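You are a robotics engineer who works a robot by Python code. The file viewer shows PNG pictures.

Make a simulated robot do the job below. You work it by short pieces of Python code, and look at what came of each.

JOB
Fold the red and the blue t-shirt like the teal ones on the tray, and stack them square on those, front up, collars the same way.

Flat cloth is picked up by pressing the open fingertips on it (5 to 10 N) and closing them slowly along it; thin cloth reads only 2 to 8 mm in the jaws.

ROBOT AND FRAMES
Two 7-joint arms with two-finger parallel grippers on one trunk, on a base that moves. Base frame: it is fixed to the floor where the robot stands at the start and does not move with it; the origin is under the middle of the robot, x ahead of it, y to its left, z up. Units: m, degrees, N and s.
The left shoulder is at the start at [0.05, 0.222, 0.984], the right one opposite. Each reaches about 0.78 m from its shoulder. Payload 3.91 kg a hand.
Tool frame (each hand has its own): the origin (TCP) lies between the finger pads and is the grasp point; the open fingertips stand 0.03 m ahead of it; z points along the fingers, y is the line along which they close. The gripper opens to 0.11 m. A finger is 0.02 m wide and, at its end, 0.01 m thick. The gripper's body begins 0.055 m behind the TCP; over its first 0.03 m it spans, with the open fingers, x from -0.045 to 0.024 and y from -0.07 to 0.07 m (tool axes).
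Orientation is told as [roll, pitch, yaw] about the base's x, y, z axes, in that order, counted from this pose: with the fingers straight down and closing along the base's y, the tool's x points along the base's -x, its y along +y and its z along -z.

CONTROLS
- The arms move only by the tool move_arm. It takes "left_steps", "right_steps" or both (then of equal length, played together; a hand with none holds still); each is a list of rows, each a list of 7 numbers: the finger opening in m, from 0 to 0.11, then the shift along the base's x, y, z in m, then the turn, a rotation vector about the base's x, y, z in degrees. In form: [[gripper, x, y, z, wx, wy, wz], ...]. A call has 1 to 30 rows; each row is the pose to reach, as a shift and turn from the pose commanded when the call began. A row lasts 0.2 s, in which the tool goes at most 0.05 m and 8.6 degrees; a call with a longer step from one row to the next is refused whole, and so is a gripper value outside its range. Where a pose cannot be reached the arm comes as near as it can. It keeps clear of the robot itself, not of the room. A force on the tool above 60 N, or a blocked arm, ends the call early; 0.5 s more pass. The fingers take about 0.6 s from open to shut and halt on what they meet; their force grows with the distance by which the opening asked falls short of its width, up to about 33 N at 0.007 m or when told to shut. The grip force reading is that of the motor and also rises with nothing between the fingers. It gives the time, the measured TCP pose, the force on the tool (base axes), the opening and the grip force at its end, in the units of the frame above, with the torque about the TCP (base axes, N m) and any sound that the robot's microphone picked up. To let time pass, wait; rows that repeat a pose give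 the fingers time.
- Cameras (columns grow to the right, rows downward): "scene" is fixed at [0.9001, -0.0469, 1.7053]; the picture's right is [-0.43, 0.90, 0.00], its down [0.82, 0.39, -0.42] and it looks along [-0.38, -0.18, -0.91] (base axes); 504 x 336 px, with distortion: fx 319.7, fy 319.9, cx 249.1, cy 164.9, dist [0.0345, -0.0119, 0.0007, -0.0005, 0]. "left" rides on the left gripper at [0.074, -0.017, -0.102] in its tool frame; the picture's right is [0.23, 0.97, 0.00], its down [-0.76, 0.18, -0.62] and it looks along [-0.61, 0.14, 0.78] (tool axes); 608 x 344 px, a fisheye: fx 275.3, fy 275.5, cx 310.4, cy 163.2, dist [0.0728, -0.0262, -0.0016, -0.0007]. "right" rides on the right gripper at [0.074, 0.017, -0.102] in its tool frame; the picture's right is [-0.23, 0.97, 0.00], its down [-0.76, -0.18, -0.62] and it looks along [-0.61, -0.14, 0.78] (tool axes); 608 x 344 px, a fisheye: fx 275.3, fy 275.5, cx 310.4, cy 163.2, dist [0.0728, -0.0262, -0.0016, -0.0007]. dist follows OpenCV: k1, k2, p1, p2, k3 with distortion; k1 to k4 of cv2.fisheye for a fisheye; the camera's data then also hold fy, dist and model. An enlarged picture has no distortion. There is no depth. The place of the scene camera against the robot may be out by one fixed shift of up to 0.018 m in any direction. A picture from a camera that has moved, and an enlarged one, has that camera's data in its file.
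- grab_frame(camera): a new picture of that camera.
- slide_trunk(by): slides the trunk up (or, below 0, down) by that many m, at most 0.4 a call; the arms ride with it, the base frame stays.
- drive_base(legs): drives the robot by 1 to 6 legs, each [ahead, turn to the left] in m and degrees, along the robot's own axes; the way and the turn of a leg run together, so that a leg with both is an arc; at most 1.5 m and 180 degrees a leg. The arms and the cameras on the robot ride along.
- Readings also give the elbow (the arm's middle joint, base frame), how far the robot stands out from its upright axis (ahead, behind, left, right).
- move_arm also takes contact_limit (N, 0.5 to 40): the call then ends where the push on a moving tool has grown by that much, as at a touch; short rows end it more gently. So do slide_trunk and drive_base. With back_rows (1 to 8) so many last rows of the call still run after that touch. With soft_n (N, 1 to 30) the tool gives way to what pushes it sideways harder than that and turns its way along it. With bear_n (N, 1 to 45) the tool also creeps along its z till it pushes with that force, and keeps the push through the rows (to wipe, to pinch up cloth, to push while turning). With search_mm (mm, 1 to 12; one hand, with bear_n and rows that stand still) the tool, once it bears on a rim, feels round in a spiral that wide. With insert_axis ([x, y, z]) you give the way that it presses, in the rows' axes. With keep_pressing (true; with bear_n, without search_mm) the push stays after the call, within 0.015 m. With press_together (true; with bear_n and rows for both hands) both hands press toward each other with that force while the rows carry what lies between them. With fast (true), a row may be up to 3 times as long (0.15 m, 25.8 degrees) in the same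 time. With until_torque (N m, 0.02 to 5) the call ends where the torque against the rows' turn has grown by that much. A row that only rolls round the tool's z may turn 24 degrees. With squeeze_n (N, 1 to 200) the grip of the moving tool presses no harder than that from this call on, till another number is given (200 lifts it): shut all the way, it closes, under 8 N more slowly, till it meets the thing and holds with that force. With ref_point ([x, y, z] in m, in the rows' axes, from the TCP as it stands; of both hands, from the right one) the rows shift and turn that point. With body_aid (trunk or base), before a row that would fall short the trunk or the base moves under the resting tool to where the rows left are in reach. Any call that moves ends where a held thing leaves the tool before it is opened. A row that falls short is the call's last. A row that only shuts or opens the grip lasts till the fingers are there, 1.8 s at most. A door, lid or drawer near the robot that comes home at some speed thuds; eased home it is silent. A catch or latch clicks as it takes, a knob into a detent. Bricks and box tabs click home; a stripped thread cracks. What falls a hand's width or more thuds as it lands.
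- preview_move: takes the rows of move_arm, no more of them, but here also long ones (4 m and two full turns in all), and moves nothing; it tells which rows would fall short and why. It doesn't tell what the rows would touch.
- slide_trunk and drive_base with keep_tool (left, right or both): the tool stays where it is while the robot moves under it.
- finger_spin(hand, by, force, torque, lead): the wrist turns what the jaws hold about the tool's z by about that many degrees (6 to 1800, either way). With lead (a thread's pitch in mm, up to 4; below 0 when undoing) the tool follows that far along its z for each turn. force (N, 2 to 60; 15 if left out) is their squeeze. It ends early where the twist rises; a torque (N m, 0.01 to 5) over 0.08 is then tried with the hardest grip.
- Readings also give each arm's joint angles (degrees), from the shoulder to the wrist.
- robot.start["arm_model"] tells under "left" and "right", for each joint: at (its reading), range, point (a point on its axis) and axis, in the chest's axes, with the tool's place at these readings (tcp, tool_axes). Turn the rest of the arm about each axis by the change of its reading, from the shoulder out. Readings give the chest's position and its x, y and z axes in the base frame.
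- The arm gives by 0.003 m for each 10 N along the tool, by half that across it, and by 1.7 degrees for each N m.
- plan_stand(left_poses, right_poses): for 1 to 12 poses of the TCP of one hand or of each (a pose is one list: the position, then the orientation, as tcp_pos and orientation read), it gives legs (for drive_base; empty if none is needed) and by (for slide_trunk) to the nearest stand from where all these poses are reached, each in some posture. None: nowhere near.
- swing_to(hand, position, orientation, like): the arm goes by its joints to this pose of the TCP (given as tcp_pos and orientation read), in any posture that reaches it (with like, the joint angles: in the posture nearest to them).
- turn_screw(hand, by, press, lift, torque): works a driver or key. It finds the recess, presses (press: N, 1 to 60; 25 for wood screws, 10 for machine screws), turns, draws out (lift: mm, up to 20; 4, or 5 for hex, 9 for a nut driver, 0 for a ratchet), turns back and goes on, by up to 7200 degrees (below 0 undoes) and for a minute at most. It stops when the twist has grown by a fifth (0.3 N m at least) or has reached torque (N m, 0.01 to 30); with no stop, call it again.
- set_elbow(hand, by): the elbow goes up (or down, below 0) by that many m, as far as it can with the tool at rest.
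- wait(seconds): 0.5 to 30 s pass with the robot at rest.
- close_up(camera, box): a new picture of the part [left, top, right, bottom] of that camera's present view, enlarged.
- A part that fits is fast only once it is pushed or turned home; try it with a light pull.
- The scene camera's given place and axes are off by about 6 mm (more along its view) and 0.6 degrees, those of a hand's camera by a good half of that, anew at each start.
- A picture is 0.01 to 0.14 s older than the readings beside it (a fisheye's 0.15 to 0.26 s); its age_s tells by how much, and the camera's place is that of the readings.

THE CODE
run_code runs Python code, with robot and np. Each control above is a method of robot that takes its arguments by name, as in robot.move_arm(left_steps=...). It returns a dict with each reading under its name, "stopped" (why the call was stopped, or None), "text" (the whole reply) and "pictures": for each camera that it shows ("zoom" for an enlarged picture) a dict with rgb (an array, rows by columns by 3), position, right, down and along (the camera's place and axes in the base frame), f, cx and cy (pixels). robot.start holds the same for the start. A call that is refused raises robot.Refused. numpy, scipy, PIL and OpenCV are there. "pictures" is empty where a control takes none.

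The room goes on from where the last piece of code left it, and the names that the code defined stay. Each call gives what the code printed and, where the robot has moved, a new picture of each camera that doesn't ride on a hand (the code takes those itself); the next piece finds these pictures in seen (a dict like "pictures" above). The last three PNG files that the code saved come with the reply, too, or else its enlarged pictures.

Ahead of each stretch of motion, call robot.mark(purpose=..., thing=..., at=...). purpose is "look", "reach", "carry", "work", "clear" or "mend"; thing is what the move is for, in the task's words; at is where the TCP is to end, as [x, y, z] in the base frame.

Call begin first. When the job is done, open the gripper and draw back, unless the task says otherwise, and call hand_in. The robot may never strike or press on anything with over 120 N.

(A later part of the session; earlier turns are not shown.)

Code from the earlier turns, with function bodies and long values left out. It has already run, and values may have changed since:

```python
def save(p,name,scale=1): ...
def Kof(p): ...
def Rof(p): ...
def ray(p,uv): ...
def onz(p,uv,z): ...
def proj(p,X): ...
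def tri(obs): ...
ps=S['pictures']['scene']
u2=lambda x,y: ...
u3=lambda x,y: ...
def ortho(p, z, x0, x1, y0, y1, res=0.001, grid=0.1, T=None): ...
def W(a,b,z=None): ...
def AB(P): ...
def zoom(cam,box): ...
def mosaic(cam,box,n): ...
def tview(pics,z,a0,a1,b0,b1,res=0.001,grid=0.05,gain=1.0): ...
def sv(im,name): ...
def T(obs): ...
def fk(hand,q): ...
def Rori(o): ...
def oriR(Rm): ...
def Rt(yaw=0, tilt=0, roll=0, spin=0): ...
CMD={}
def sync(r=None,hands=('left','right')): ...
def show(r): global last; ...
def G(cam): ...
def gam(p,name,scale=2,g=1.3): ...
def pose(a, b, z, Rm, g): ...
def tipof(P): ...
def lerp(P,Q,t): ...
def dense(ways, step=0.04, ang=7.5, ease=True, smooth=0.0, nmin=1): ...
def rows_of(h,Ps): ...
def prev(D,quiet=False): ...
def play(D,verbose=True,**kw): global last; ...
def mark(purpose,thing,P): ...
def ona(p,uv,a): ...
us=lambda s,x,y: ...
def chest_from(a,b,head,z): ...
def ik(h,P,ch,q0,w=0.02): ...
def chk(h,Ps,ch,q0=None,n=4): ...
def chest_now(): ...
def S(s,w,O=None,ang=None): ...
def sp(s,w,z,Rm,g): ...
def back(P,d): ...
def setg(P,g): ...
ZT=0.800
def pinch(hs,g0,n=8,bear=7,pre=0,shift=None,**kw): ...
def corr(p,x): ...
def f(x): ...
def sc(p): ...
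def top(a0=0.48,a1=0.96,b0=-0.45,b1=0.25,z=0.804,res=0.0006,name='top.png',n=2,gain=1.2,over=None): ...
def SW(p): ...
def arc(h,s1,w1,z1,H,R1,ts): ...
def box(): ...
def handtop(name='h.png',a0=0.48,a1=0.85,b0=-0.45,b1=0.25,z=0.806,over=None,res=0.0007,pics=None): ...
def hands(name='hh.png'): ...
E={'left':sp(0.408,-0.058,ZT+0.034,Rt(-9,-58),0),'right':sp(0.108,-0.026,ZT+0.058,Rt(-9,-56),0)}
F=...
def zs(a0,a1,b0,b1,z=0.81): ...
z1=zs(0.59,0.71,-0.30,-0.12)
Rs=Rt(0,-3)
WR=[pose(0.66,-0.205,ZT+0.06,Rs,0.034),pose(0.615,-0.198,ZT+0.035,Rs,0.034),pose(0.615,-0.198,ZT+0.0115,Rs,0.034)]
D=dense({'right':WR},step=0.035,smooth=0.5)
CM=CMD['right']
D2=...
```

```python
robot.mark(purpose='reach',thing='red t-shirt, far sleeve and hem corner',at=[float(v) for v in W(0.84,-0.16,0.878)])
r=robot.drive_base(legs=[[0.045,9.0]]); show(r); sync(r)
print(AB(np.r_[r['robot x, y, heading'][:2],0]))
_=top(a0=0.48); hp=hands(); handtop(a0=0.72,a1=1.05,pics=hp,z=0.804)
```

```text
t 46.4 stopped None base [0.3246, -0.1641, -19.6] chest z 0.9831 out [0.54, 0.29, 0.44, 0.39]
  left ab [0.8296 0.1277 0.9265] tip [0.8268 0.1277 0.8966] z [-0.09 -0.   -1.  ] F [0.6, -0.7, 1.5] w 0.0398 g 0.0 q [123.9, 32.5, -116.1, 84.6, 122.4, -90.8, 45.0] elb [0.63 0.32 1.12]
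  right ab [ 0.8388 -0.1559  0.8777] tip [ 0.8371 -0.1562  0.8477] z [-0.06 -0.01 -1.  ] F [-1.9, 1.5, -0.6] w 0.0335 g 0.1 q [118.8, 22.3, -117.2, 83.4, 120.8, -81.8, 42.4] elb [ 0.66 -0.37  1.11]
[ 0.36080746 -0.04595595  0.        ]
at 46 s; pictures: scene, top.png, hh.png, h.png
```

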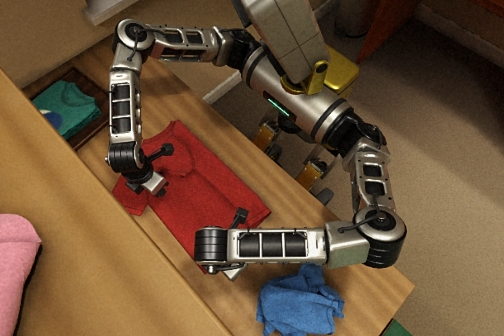

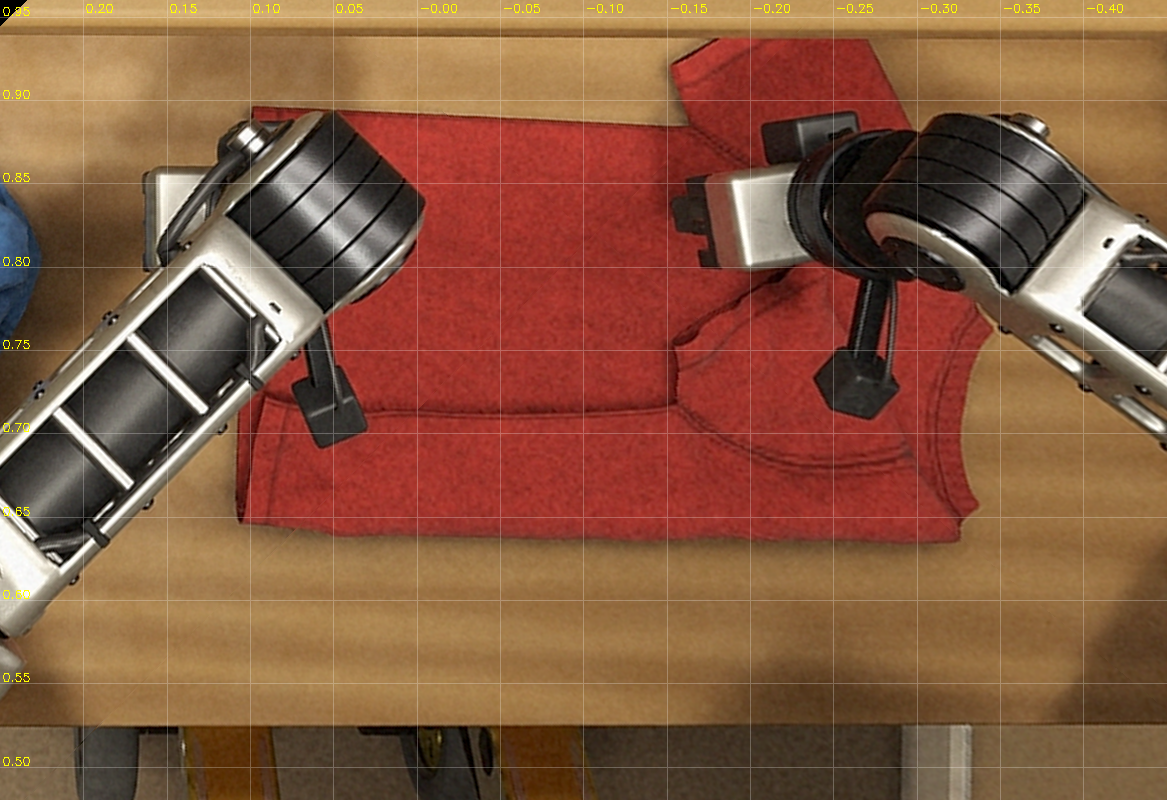

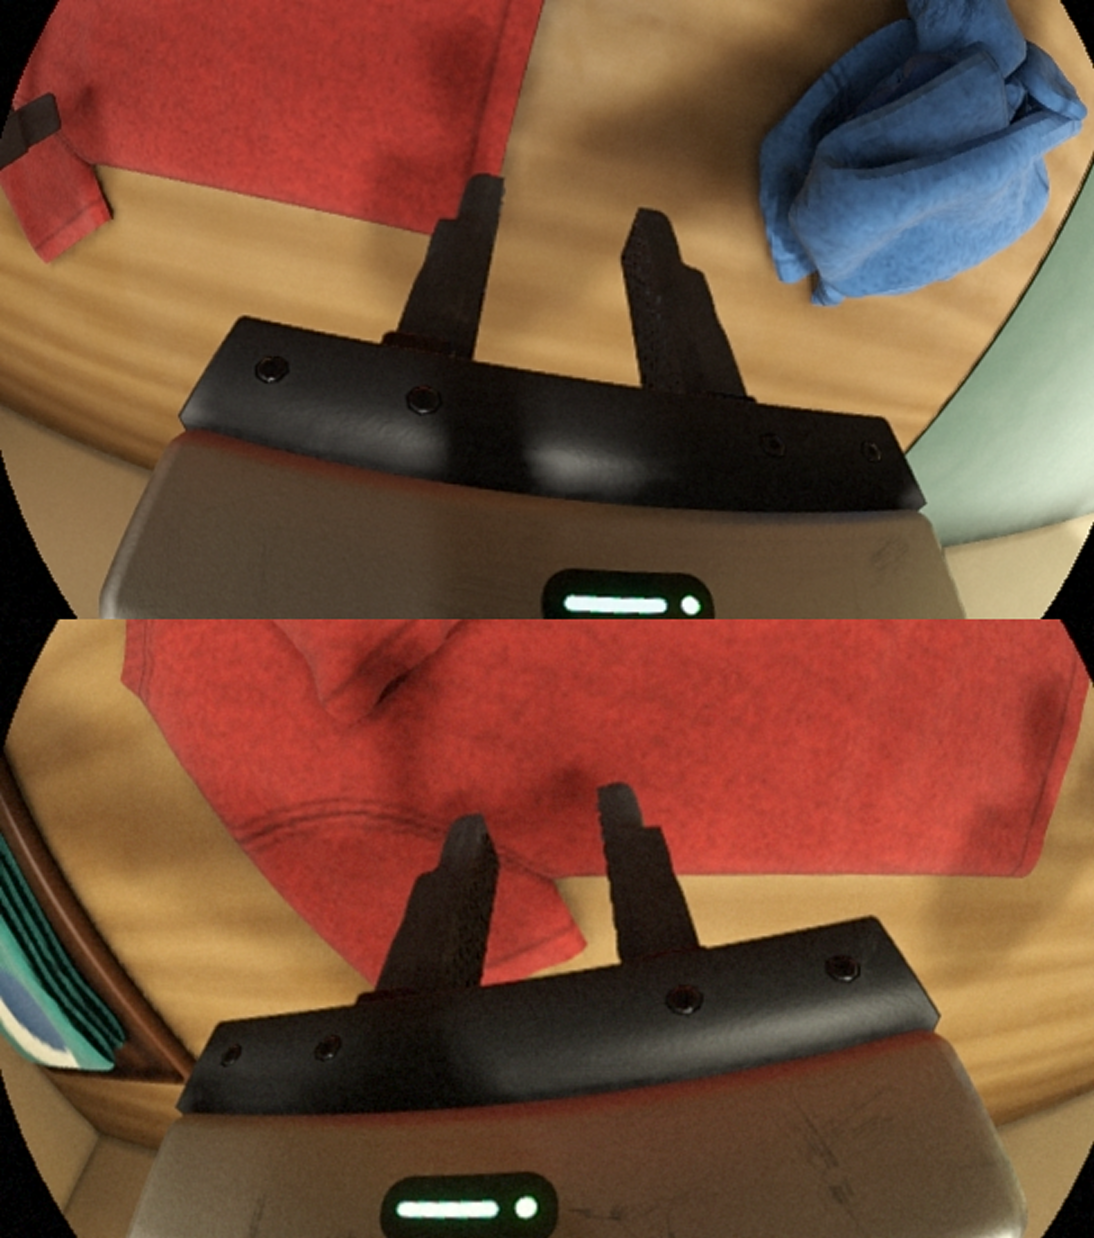

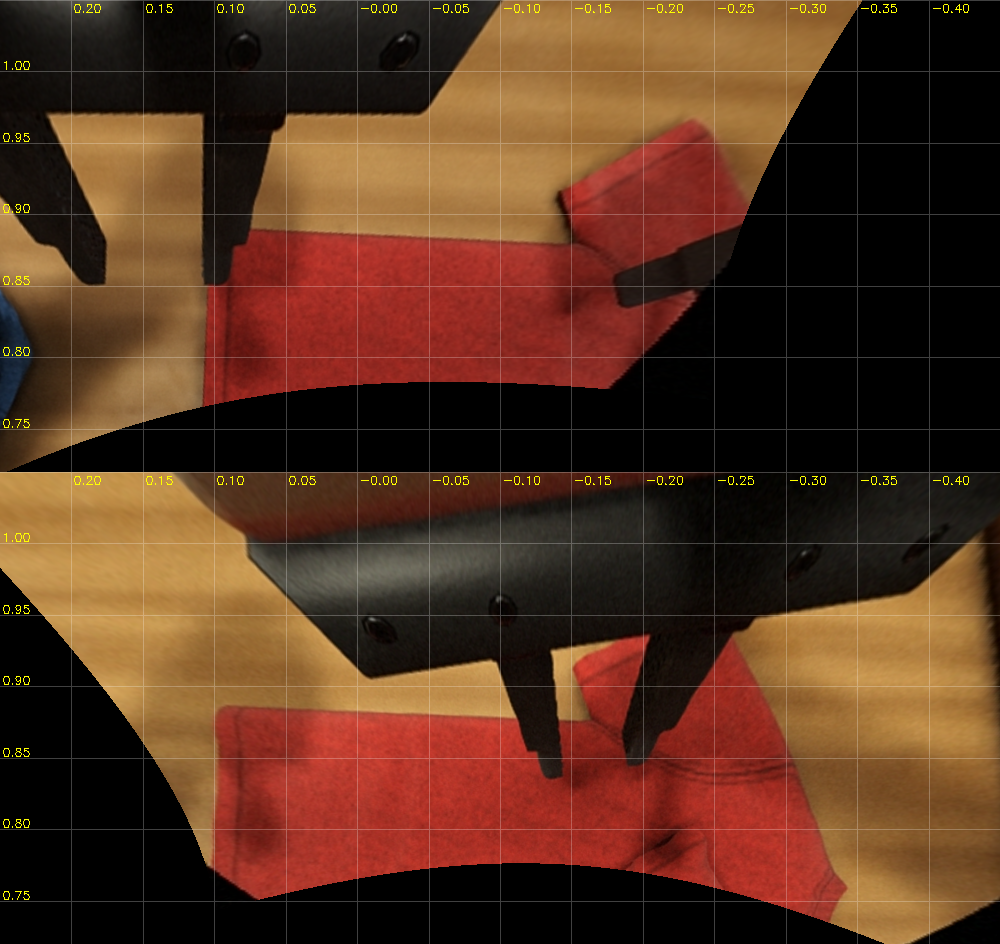

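```python
SO=np.array([0.706,-0.339]); SA=2.5
def RS(tilt=0,spin=0,roll=0): return Rt(-SA,tilt,roll,spin)
GL=sp(0.415,0.152,ZT+0.004,RS(-10),0.036); GR=sp(0.119,0.226,ZT+0.002,RS(0,90),0.032)
D=dense({'left':[back(GL,0.04),back(GL,0.008)],'right':[back(GR,0.04),back(GR,0.008)]},smooth=0.7); p=prev(D)
mark('reach','red t-shirt, far sleeve and hem corner',GR)
r=play(D)
hp=hands()
```

```text
13 rows: every row is in reach
t 49.5 stopped None base [0.3248, -0.1642, -19.6] chest z 0.9828 out [0.64, 0.29, 0.36, 0.39]
  left ab [0.8827 0.0687 0.8412] tip [0.8775 0.0689 0.8117] z [-0.17  0.01 -0.98] F [0.3, -1.2, 0.0] w 0.0371 g 0.1 q [109.1, 16.1, -117.2, 63.4, 122.6, -87.9, 37.4] elb [0.69 0.24 1.07]
  right ab [ 0.937  -0.23    0.8398] tip [ 0.9369 -0.2299  0.8098] z [-0.  0. -1.] F [-1.7, -0.6, 1.1] w 0.0335 g 0.0 q [104.6, 22.3, -110.5, 57.5, 109.5, -85.3, -55.8] elb [ 0.68 -0.37  1.05]
["left joints allow a turn about the tool's z of: [210.0, -140.0]", "right joints allow a turn about the tool's z of: [230.0, -110.0]"]
at 49 s; pictures: scene, hh.png
```

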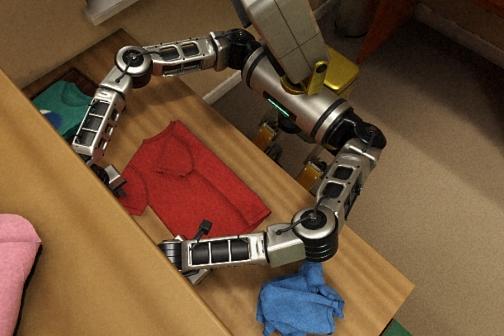

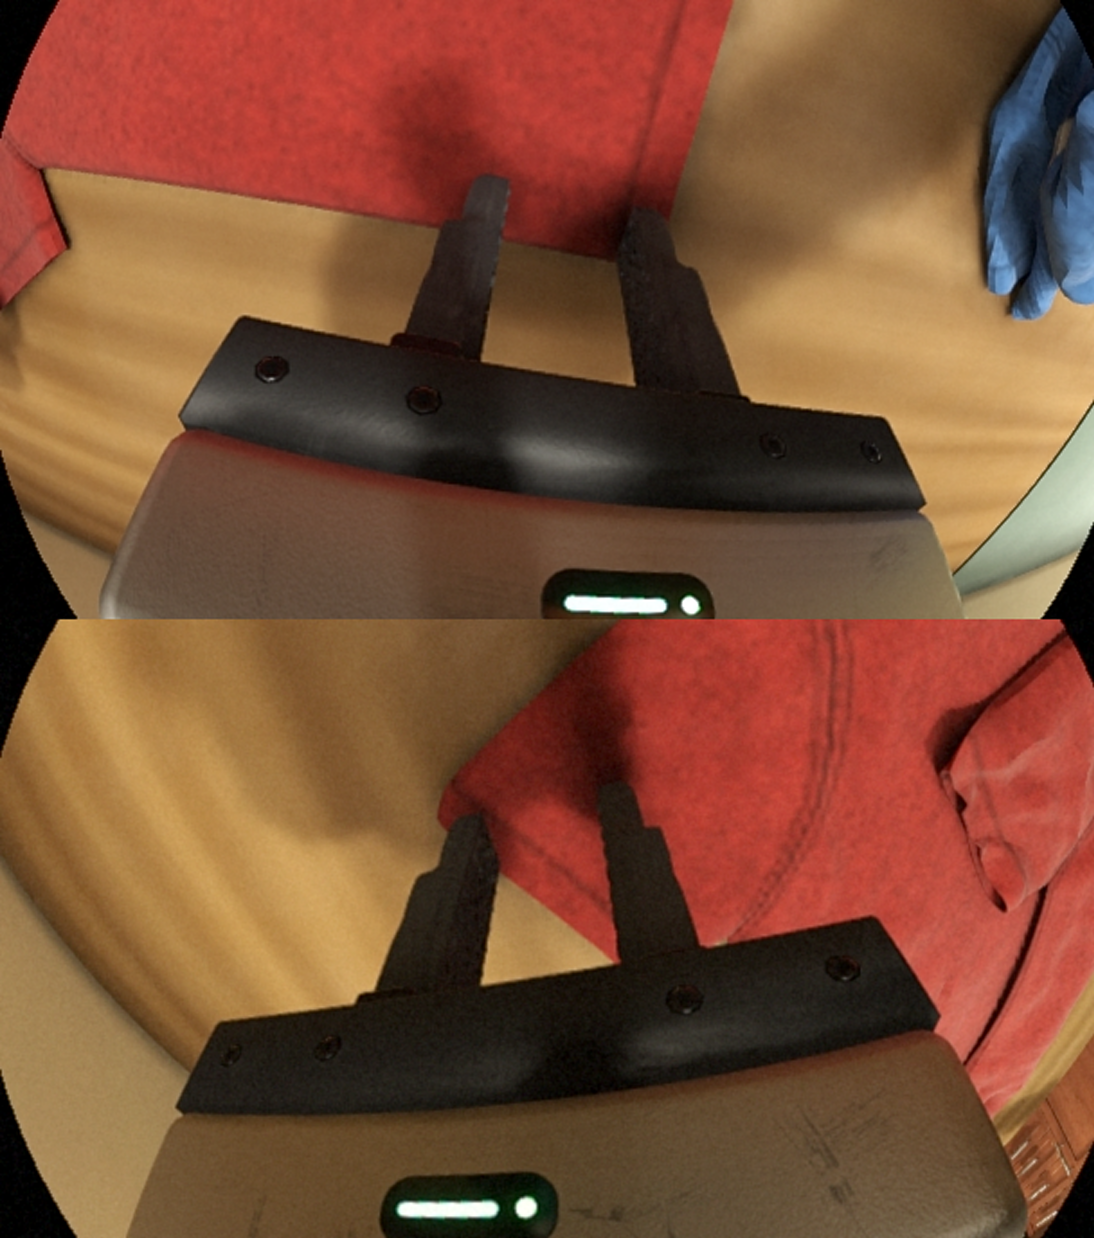

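```python
def Sdir(ds,dw):
    d=S(ds,dw)-S(0,0); return W(d[0],d[1],0)
def pinch(hs,n=5,bear=7,pre=5,shift=None,**kw):
    D={}
    for h in hs:
        C=CMD[h]; g0=C[2]; gs=[g0]*pre+list(np.linspace(g0,0,n+1)[1:])+[0]
        sh=np.zeros(3) if not shift or h not in shift else np.array(shift[h])
        D[h]=[(C[0]+sh*min(1,(1-g/g0)*1.15),C[1],g) for g in gs]
    r=play(D,bear_n=bear,**kw); sync(r,hs)
    for h in hs: CMD[h]=(CMD[h][0]+CMD[h][1][:,2]*0.0025*bear/7,CMD[h][1],0)
    return r
r=pinch(['left','right'],shift={'left':Sdir(-0.008,0),'right':Sdir(0,-0.013)})
_=top(a0=0.48); hp=hands()
```

```text
t 56.6 stopped None base [0.3248, -0.1642, -19.6] chest z 0.9828 out [0.62, 0.29, 0.36, 0.4]
  left ab [0.8803 0.0612 0.8329] tip [0.8752 0.0614 0.8033] z [-0.17  0.01 -0.99] F [0.9, 0.9, 8.1] w 0.0039 g 30.3 q [108.0, 15.4, -116.6, 63.7, 121.7, -87.2, 38.9] elb [0.69 0.24 1.06]
  right ab [ 0.9248 -0.229   0.8324] tip [ 0.9249 -0.229   0.8024] z [ 0. -0. -1.] F [0.9, 0.6, 6.6] w 0.0051 g 4.1 q [104.7, 24.7, -110.4, 63.2, 108.2, -83.7, -52.6] elb [ 0.68 -0.38  1.05]
["left joints allow a turn about the tool's z of: [210.0, -140.0]", "right joints allow a turn about the tool's z of: [230.0, -120.0]"]
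at 57 s; pictures: scene, top.png, hh.png
```

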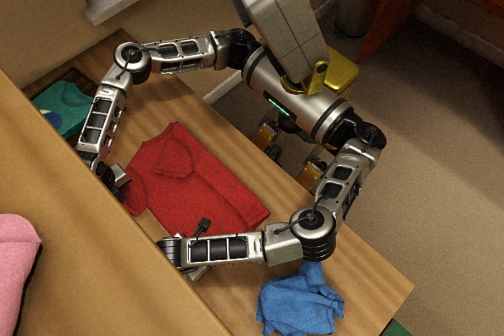

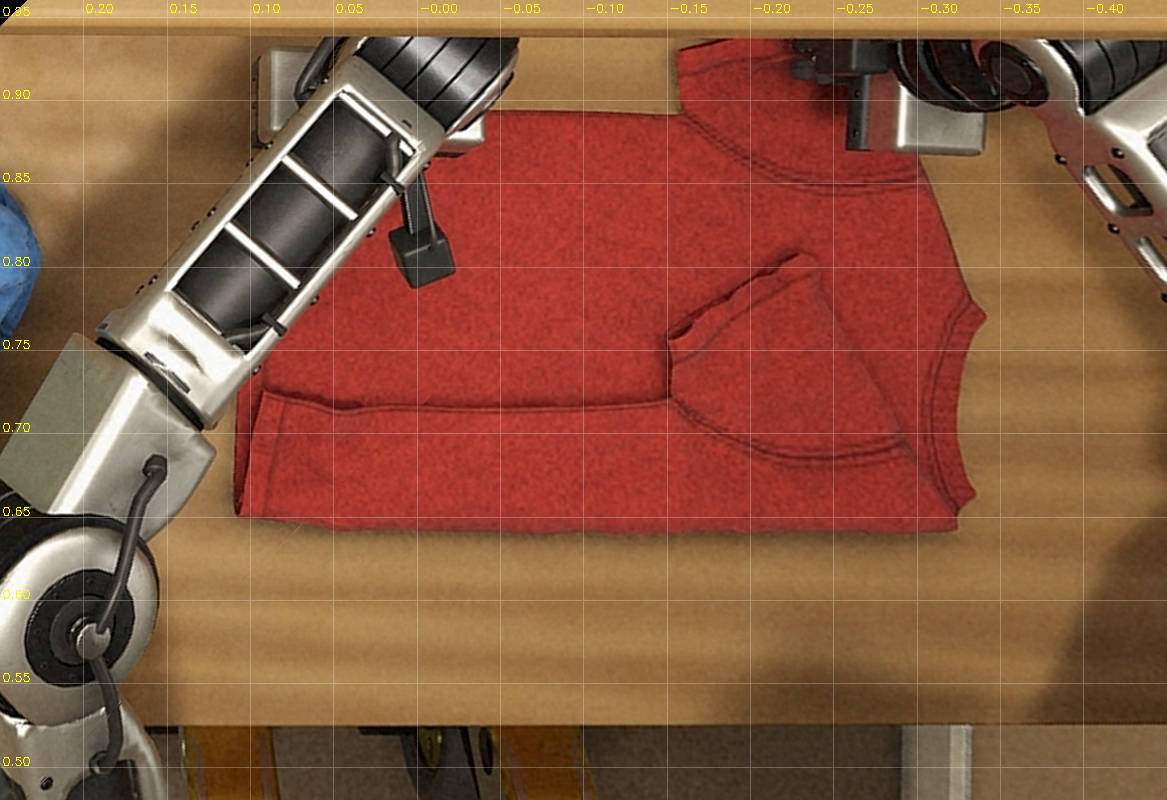

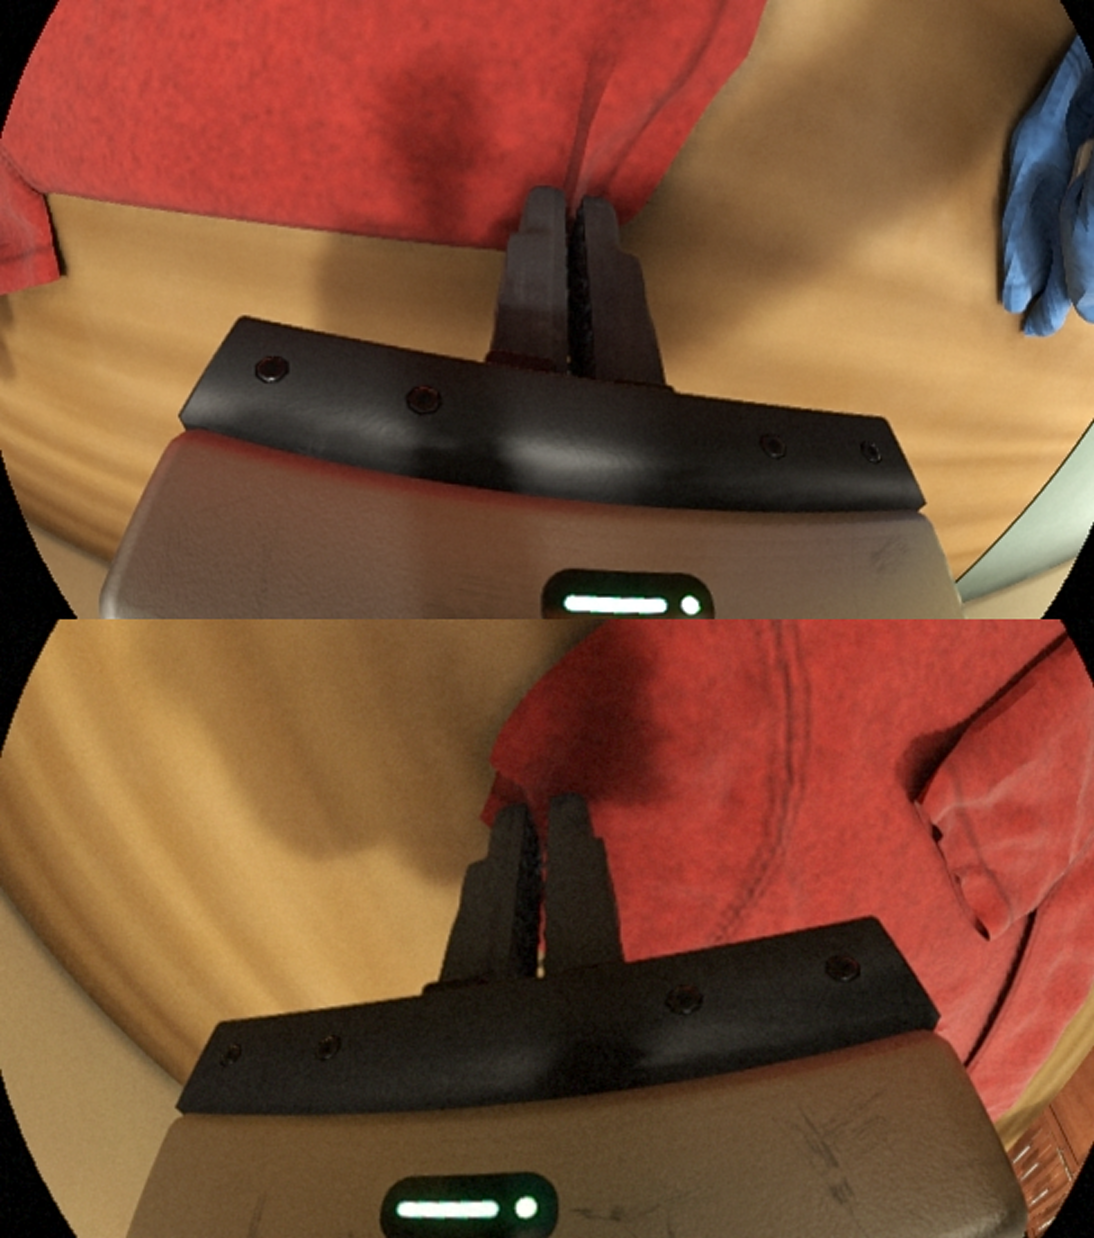

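```python
SO=np.array([0.713,-0.336]); SA=1.9
sl,wl=SW(tipof(CMD['left'])); sr,wr=SW(tipof(CMD['right'])); print(sl,wl,sr,wr)
WL=[sp(sl,0.133,ZT+0.032,RS(10),0),sp(sl,0.105,ZT+0.042,RS(32),0),sp(sl,0.072,ZT+0.034,RS(52),0)]
WR=[sp(sr,0.17,ZT+0.065,RS(8,90),0),sp(sr,0.10,ZT+0.09,RS(18,90),0),sp(sr,0.022,ZT+0.038,RS(28,90),0)]
D=dense({'left':WL,'right':WR},step=0.03,ang=6,smooth=0.7); p=prev(D)
def box(w0=-0.078,w1=0.102): return [[(0.641,-0.34),(0.641,0.11),(0.821,0.11),(0.821,-0.34),(0.641,-0.34)]]
if 'every row' in p['text']:
    mark('work','red t-shirt, fold far side in',WR[-1])
    r=play(D)
    _=top(a0=0.55,over=box()); hp=hands()
```

```text
0.40258649028234567 0.14848040589379982 0.1139774985817537 0.20828278234138864
12 rows: every row is in reach
t 59.5 stopped None base [0.3248, -0.1642, -19.6] chest z 0.9836 out [0.44, 0.29, 0.42, 0.52]
  left ab [0.7744 0.0643 0.8504] tip [0.798  0.0635 0.832 ] z [ 0.79 -0.03 -0.61] F [-0.9, -1.4, -0.3] w 0.0035 g 29.8 q [126.4, 29.2, -129.4, 139.6, 42.8, -72.4, 121.5] elb [0.63 0.31 1.13]
  right ab [ 0.7242 -0.2223  0.8631] tip [ 0.7381 -0.2227  0.8365] z [ 0.46 -0.01 -0.89] F [1.3, 0.3, 1.9] w 0.0031 g 33.6 q [123.9, 53.0, -113.3, 140.0, 78.4, -76.1, -0.9] elb [ 0.57 -0.5   1.08]
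["left joints allow a turn about the tool's z of: [310.0, -160.0]", "right joints allow a turn about the tool's z of: [170.0, -170.0]"]
at 60 s; pictures: scene, top.png, hh.png
```

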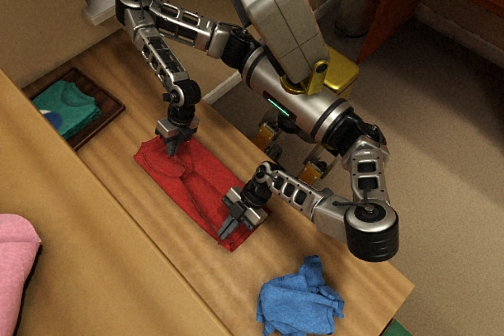

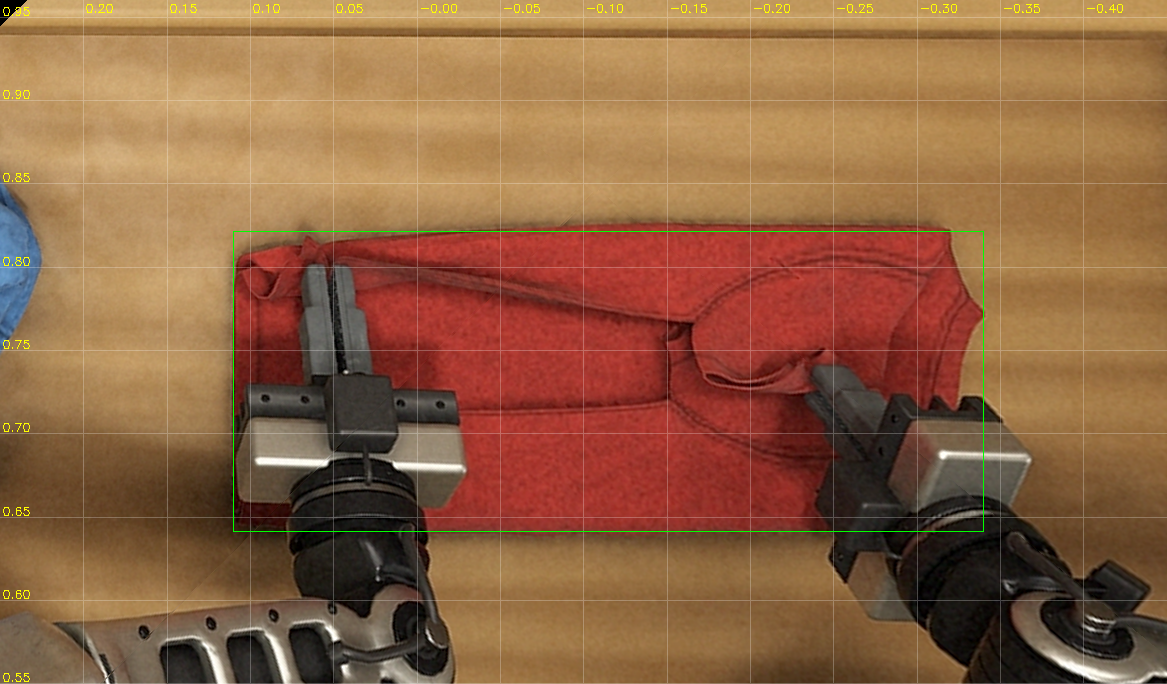

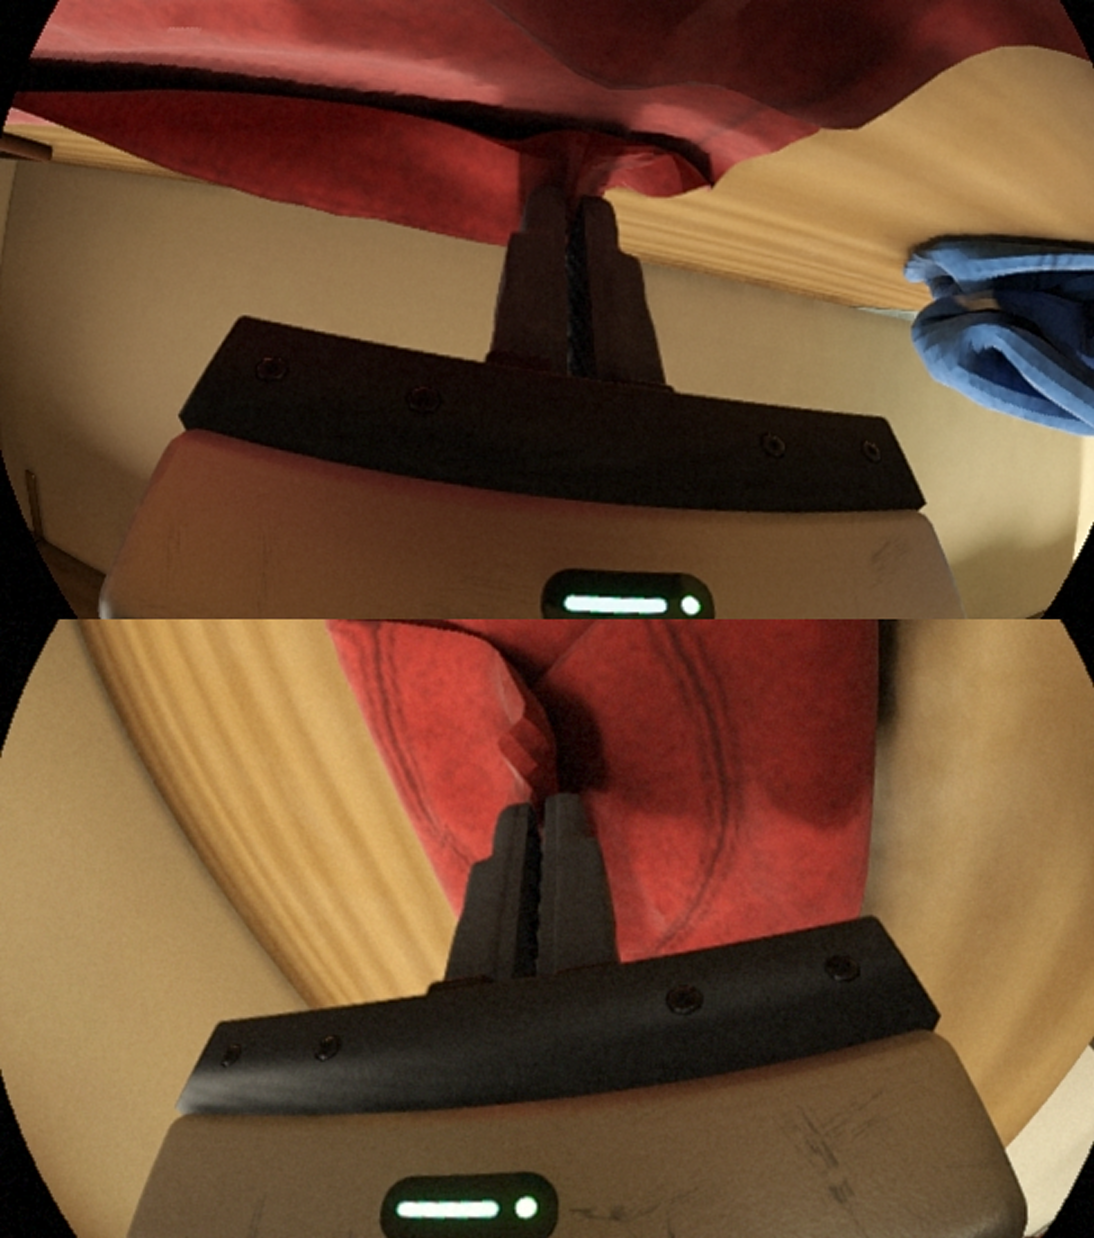

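```python
E={'left':sp(sl,0.066,ZT+0.034,RS(50),0),'right':sp(sr,0.014,ZT+0.038,RS(26,90),0)}
D={h:[E[h],setg(E[h],0.04)] for h in E}; prev(D)
r=play(D)
F={'left':[sp(sl,0.03,ZT+0.045,RS(38),0.04),sp(0.46,0.0,ZT+0.13,RS(5,-30),0.04)],'right':[sp(sr,-0.015,ZT+0.05,RS(15,90),0.04),sp(0.20,0.0,ZT+0.10,RS(0,90),0.10)]}
D=dense(F,smooth=0.7); p=prev(D)
mark('clear','red t-shirt, far side',F['right'][-1])
r=play(D); sync(r)
_=top(a0=0.55,over=box()); hp=hands()
```

```text
2 rows: every row is in reach
t 60.3 stopped None base [0.3248, -0.1642, -19.6] chest z 0.9836 out [0.44, 0.29, 0.43, 0.52]
  left ab [0.7691 0.0644 0.8509] tip [0.792  0.0636 0.8315] z [ 0.76 -0.03 -0.65] F [0.5, -0.8, 0.4] w 0.0398 g 0.0 q [127.2, 29.8, -128.6, 139.8, 46.2, -71.1, 119.8] elb [0.63 0.31 1.14]
  right ab [ 0.7168 -0.2223  0.8633] tip [ 0.7299 -0.2227  0.8363] z [ 0.44 -0.01 -0.9 ] F [1.8, -0.4, 1.0] w 0.0402 g 0.1 q [124.2, 53.2, -112.8, 140.5, 80.5, -76.6, -1.2] elb [ 0.57 -0.5   1.09]
["left joints allow a turn about the tool's z of: [310.0, -120.0]", "right joints allow a turn about the tool's z of: [170.0, -170.0]"]
9 rows: every row is in reach
t 62.7 stopped None base [0.3248, -0.1642, -19.6] chest z 0.9827 out [0.43, 0.29, 0.49, 0.42]
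  left ab [0.7257 0.1233 0.9588] tip [0.7282 0.1231 0.9289] z [ 0.08 -0.   -1.  ] F [0.0, -0.6, -1.1] w 0.0398 g 0.1 q [141.5, 44.3, -117.1, 115.5, 122.3, -84.1, 29.7] elb [0.56 0.37 1.15]
  right ab [ 0.719  -0.1359  0.928 ] tip [ 0.7188 -0.136   0.898 ] z [-0.01 -0.   -1.  ] F [-1.7, -1.6, -0.7] w 0.1002 g 0.0 q [124.9, 31.5, -103.1, 110.9, 119.9, -85.8, -13.7] elb [ 0.63 -0.41  1.13]
["left joints allow a turn about the tool's z of: [210.0, -160.0]", "right joints allow a turn about the tool's z of: [220.0, -170.0]"]
at 63 s; pictures: scene, top.png, hh.png
```

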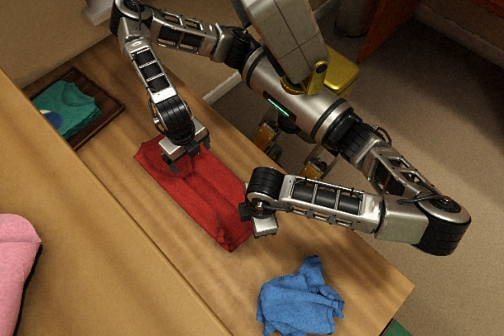

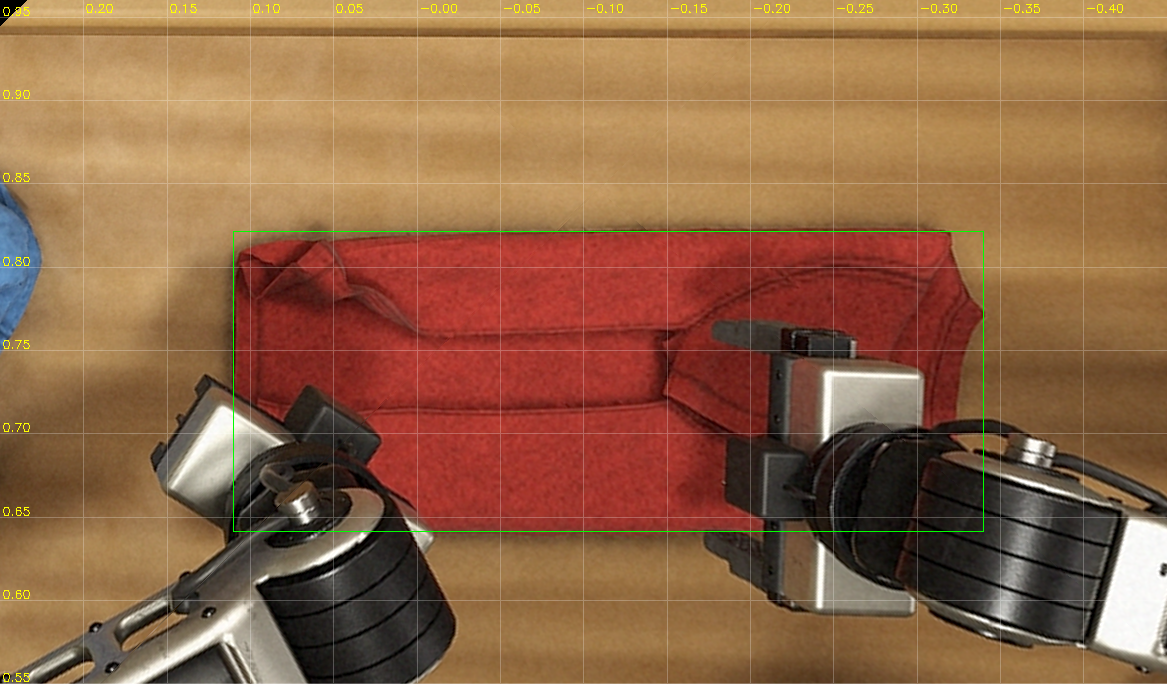

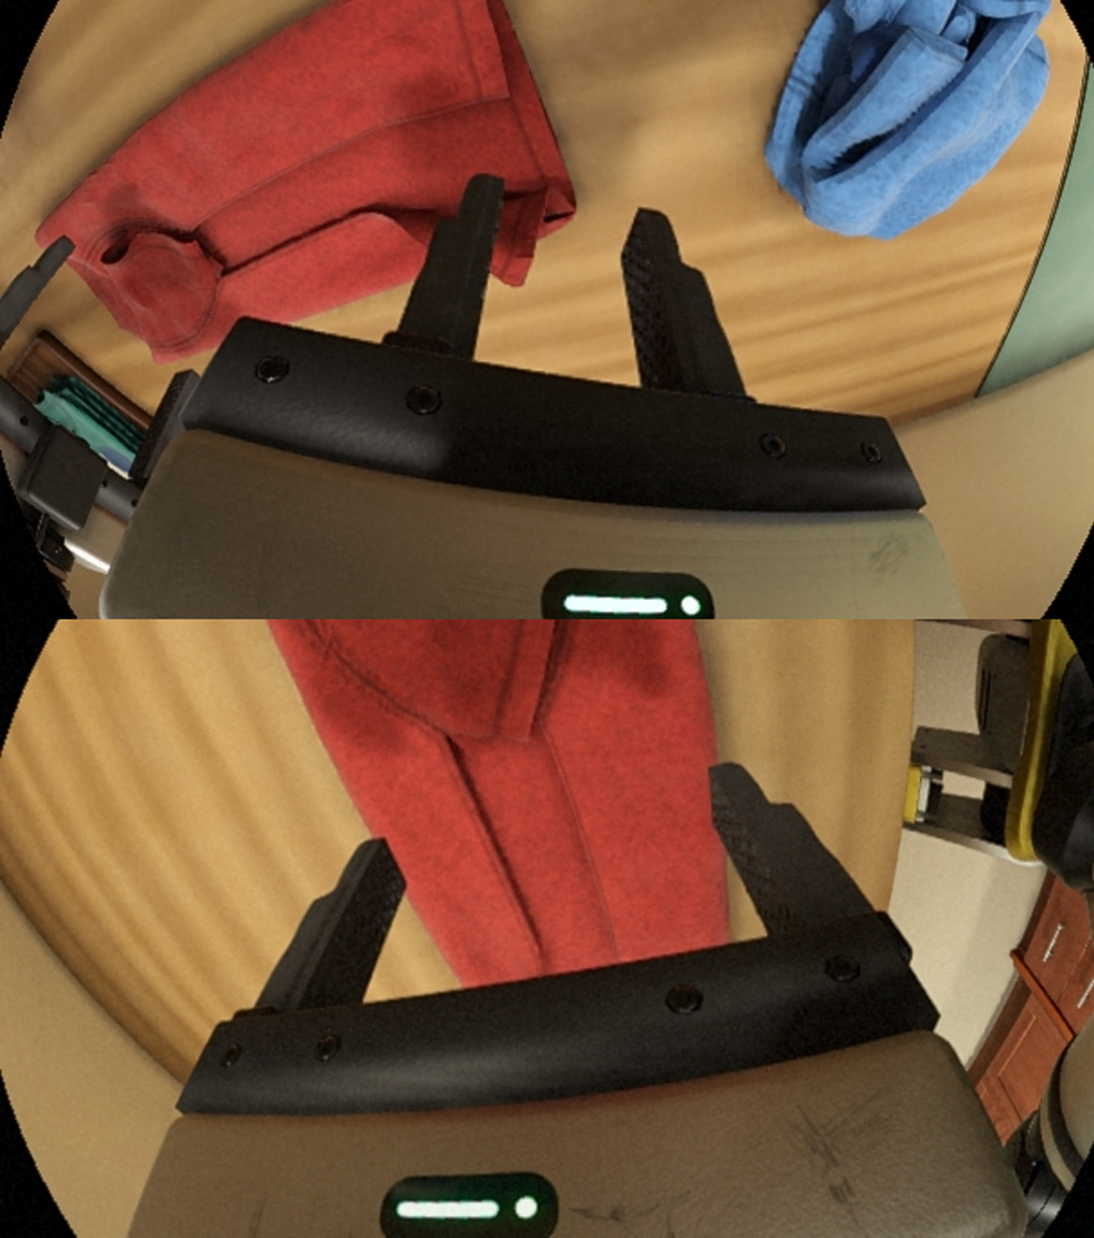

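```python
z1=zs(0.75,0.84,-0.02,0.12); gam(z1,'z.png',2.2,1.4)
z2=zoom('left',[190,70,340,175]); gam(z2,'z2.png',1.6,1.4)
z3=zoom('right',[480,0,608,200]); gam(z3,'z3.png',1.2,1.4)
```

```text
at 63 s; pictures: z.png, z2.png, z3.png
```

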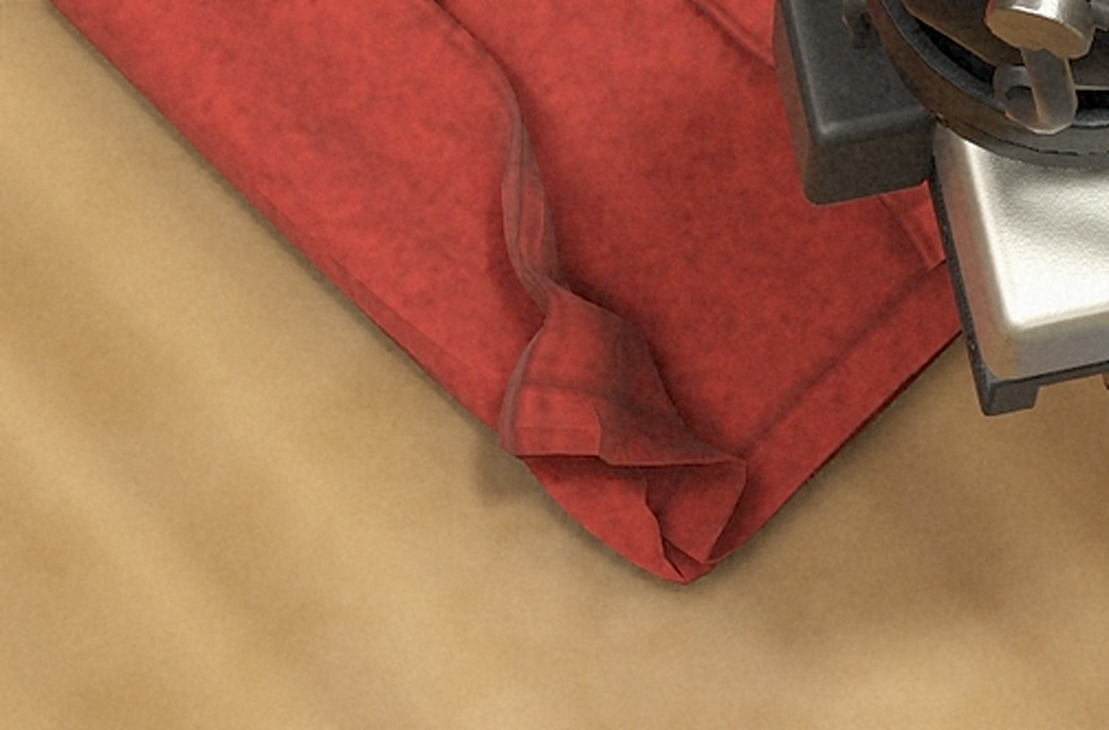

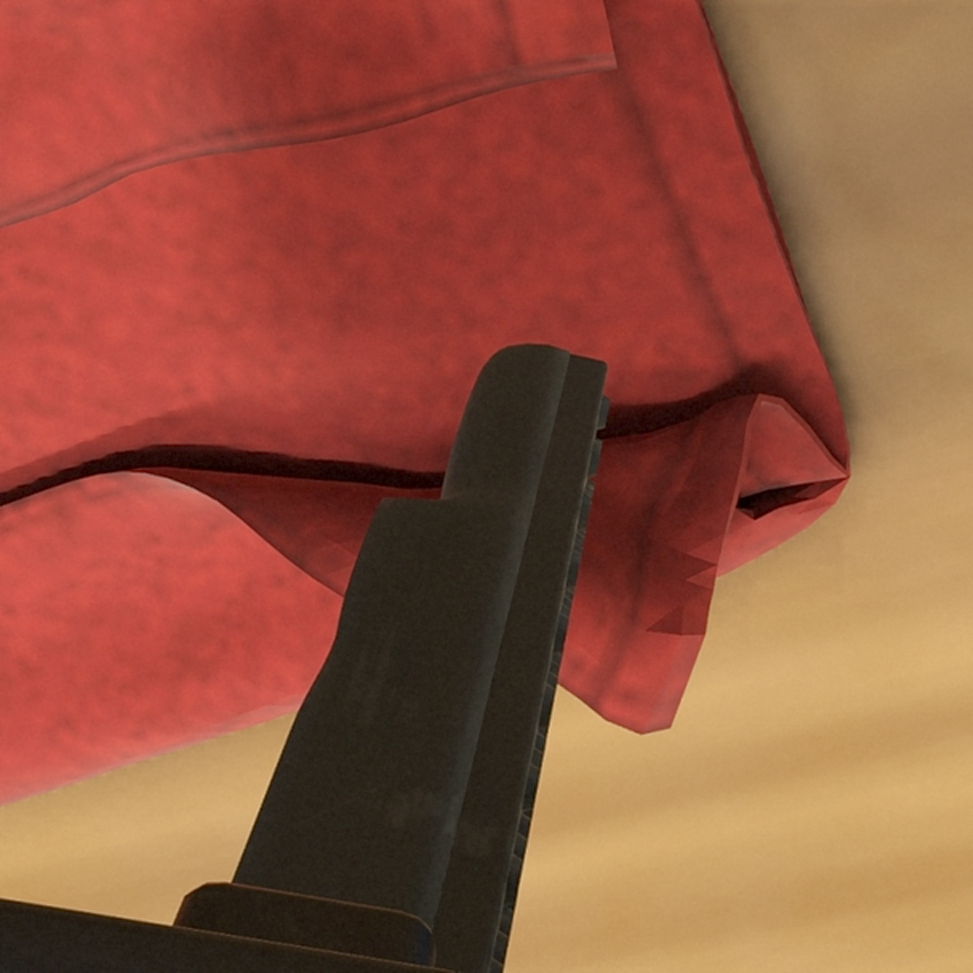

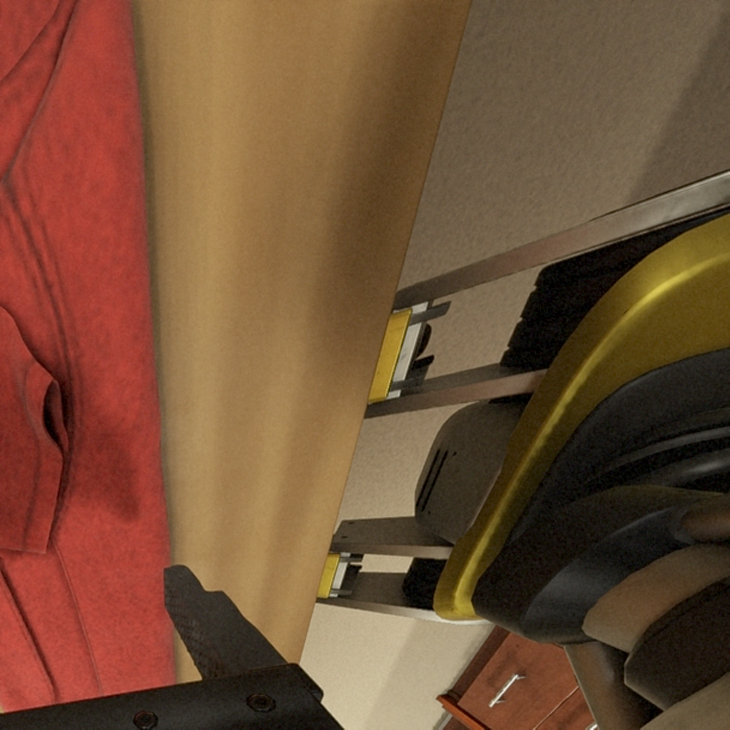

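```python
print('corner',T([(z1,us(2.2,514,455)),(z2,us(1.6,672,727))]))
print('bend',T([(z1,us(2.2,745,460)),(z2,us(1.6,759,394))]))
print('fold end',T([(z1,us(2.2,712,568)),(z2,us(1.6,850,474))]))
print('mid',T([(z1,us(2.2,599,455)),(z2,us(1.6,705,634))]))
```

```text
corner (array([0.819, 0.07 , 0.846]), [0.0022, 0.0022])
bend (array([0.781, 0.1  , 0.814]), [0.0017, 0.0017])
fold end (array([0.803, 0.11 , 0.812]), [0.0007, 0.0007])
mid (array([0.806, 0.082, 0.841]), [0.0018, 0.0018])
at 63 s; pictures: none, as the robot has not moved
```

```python
PRs=pose(0.729,-0.105,ZT+0.012,Rt(0,0,0,90),0.11)
Rl=Rt(0,0,0,-15)
D=dense({'right':[back(PRs,0.05),back(PRs,0.02),PRs],'left':[pose(0.82,0.075,ZT+0.085,Rl,0.025),pose(0.85,0.062,ZT+0.06,Rl,0.025),pose(0.85,0.06,ZT+0.021,Rl,0.025)]},smooth=0.6); prev(D)
mark('reach','red t-shirt, hold the strip down',PRs)
r=play(D)
r=play({'right':[CMD['right']]*4},bear_n=5,keep_pressing=True)
sync(r,['right']); CMD['right']=(CMD['right'][0]-np.array([0,0,0.0018]),CMD['right'][1],0.11)
D=dense({'left':[pose(0.78,0.076,ZT+0.021,Rl,0.025),pose(0.74,0.084,ZT+0.020,Rl,0.025),pose(0.72,0.10,ZT+0.05,Rl,0.03),pose(0.73,0.19,ZT+0.14,Rt(0,0,0,-45),0.032)]},step=0.025,smooth=0.5); prev(D)
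mark('mend','red t-shirt, lay the far hem corner flat',D['left'][-1])
r=play(D)
_=top(a0=0.55,over=box()); hp=hands()
```

```text
6 rows: every row is in reach
t 64.6 stopped None base [0.3248, -0.1642, -19.6] chest z 0.9826 out [0.54, 0.29, 0.39, 0.39]
  left ab [0.8504 0.0605 0.8496] tip [0.8504 0.0606 0.8196] z [ 0.  0. -1.] F [0.4, 0.2, 0.4] w 0.0246 g 0.1 q [119.7, 21.1, -123.6, 85.0, 120.6, -73.3, 36.0] elb [0.66 0.27 1.11]
  right ab [ 0.7289 -0.1055  0.8426] tip [ 0.7289 -0.1054  0.8126] z [ 0.  0. -1.] F [-1.8, 0.3, 1.5] w 0.108 g 0.0 q [115.5, 25.1, -108.2, 111.5, 109.3, -75.7, -9.5] elb [ 0.66 -0.38  1.1 ]
["left joints allow a turn about the tool's z of: [210.0, -150.0]", "right joints allow a turn about the tool's z of: [210.0, -160.0]"]
t 65.8 stopped None base [0.3248, -0.1642, -19.6] chest z 0.9827 out [0.54, 0.29, 0.39, 0.39]
  left ab [0.8504 0.0606 0.85  ] tip [0.8504 0.0607 0.82  ] z [ 0.  0. -1.] F [0.4, 0.2, 0.3] w 0.0246 g 0.0 q [119.7, 21.1, -123.5, 85.0, 120.6, -73.3, 36.0] elb [0.66 0.27 1.11]
  right ab [ 0.729  -0.1052  0.8389] tip [ 0.729  -0.1051  0.8089] z [ 0.  0. -1.] F [-1.5, 1.2, 2.1] w 0.108 g 0.0 q [115.1, 25.1, -108.5, 111.6, 108.8, -75.3, -9.3] elb [ 0.66 -0.38  1.1 ]
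["right joints allow a turn about the tool's z of: [210.0, -160.0]"]
13 rows: every row is in reach
t 68.8 stopped None base [0.3248, -0.1642, -19.6] chest z 0.9833 out [0.44, 0.29, 0.52, 0.39]
  left ab [0.7298 0.1905 0.969 ] tip [0.7298 0.1906 0.939 ] z [-0.  0. -1.] F [1.0, -0.3, -0.3] w 0.0328 g 0.0 q [142.5, 52.9, -119.8, 110.7, 122.3, -93.8, 6.0] elb [0.54 0.4  1.13]
  right ab [ 0.729  -0.1053  0.8349] tip [ 0.7291 -0.1052  0.8049] z [ 0.  0. -1.] F [-1.2, 0.9, 4.6] w 0.108 g 0.1 q [114.5, 25.0, -108.8, 111.7, 108.2, -74.9, -9.1] elb [ 0.66 -0.38  1.09]
["left joints allow a turn about the tool's z of: [180.0, -170.0]"]
at 69 s; pictures: scene, top.png, hh.png
```

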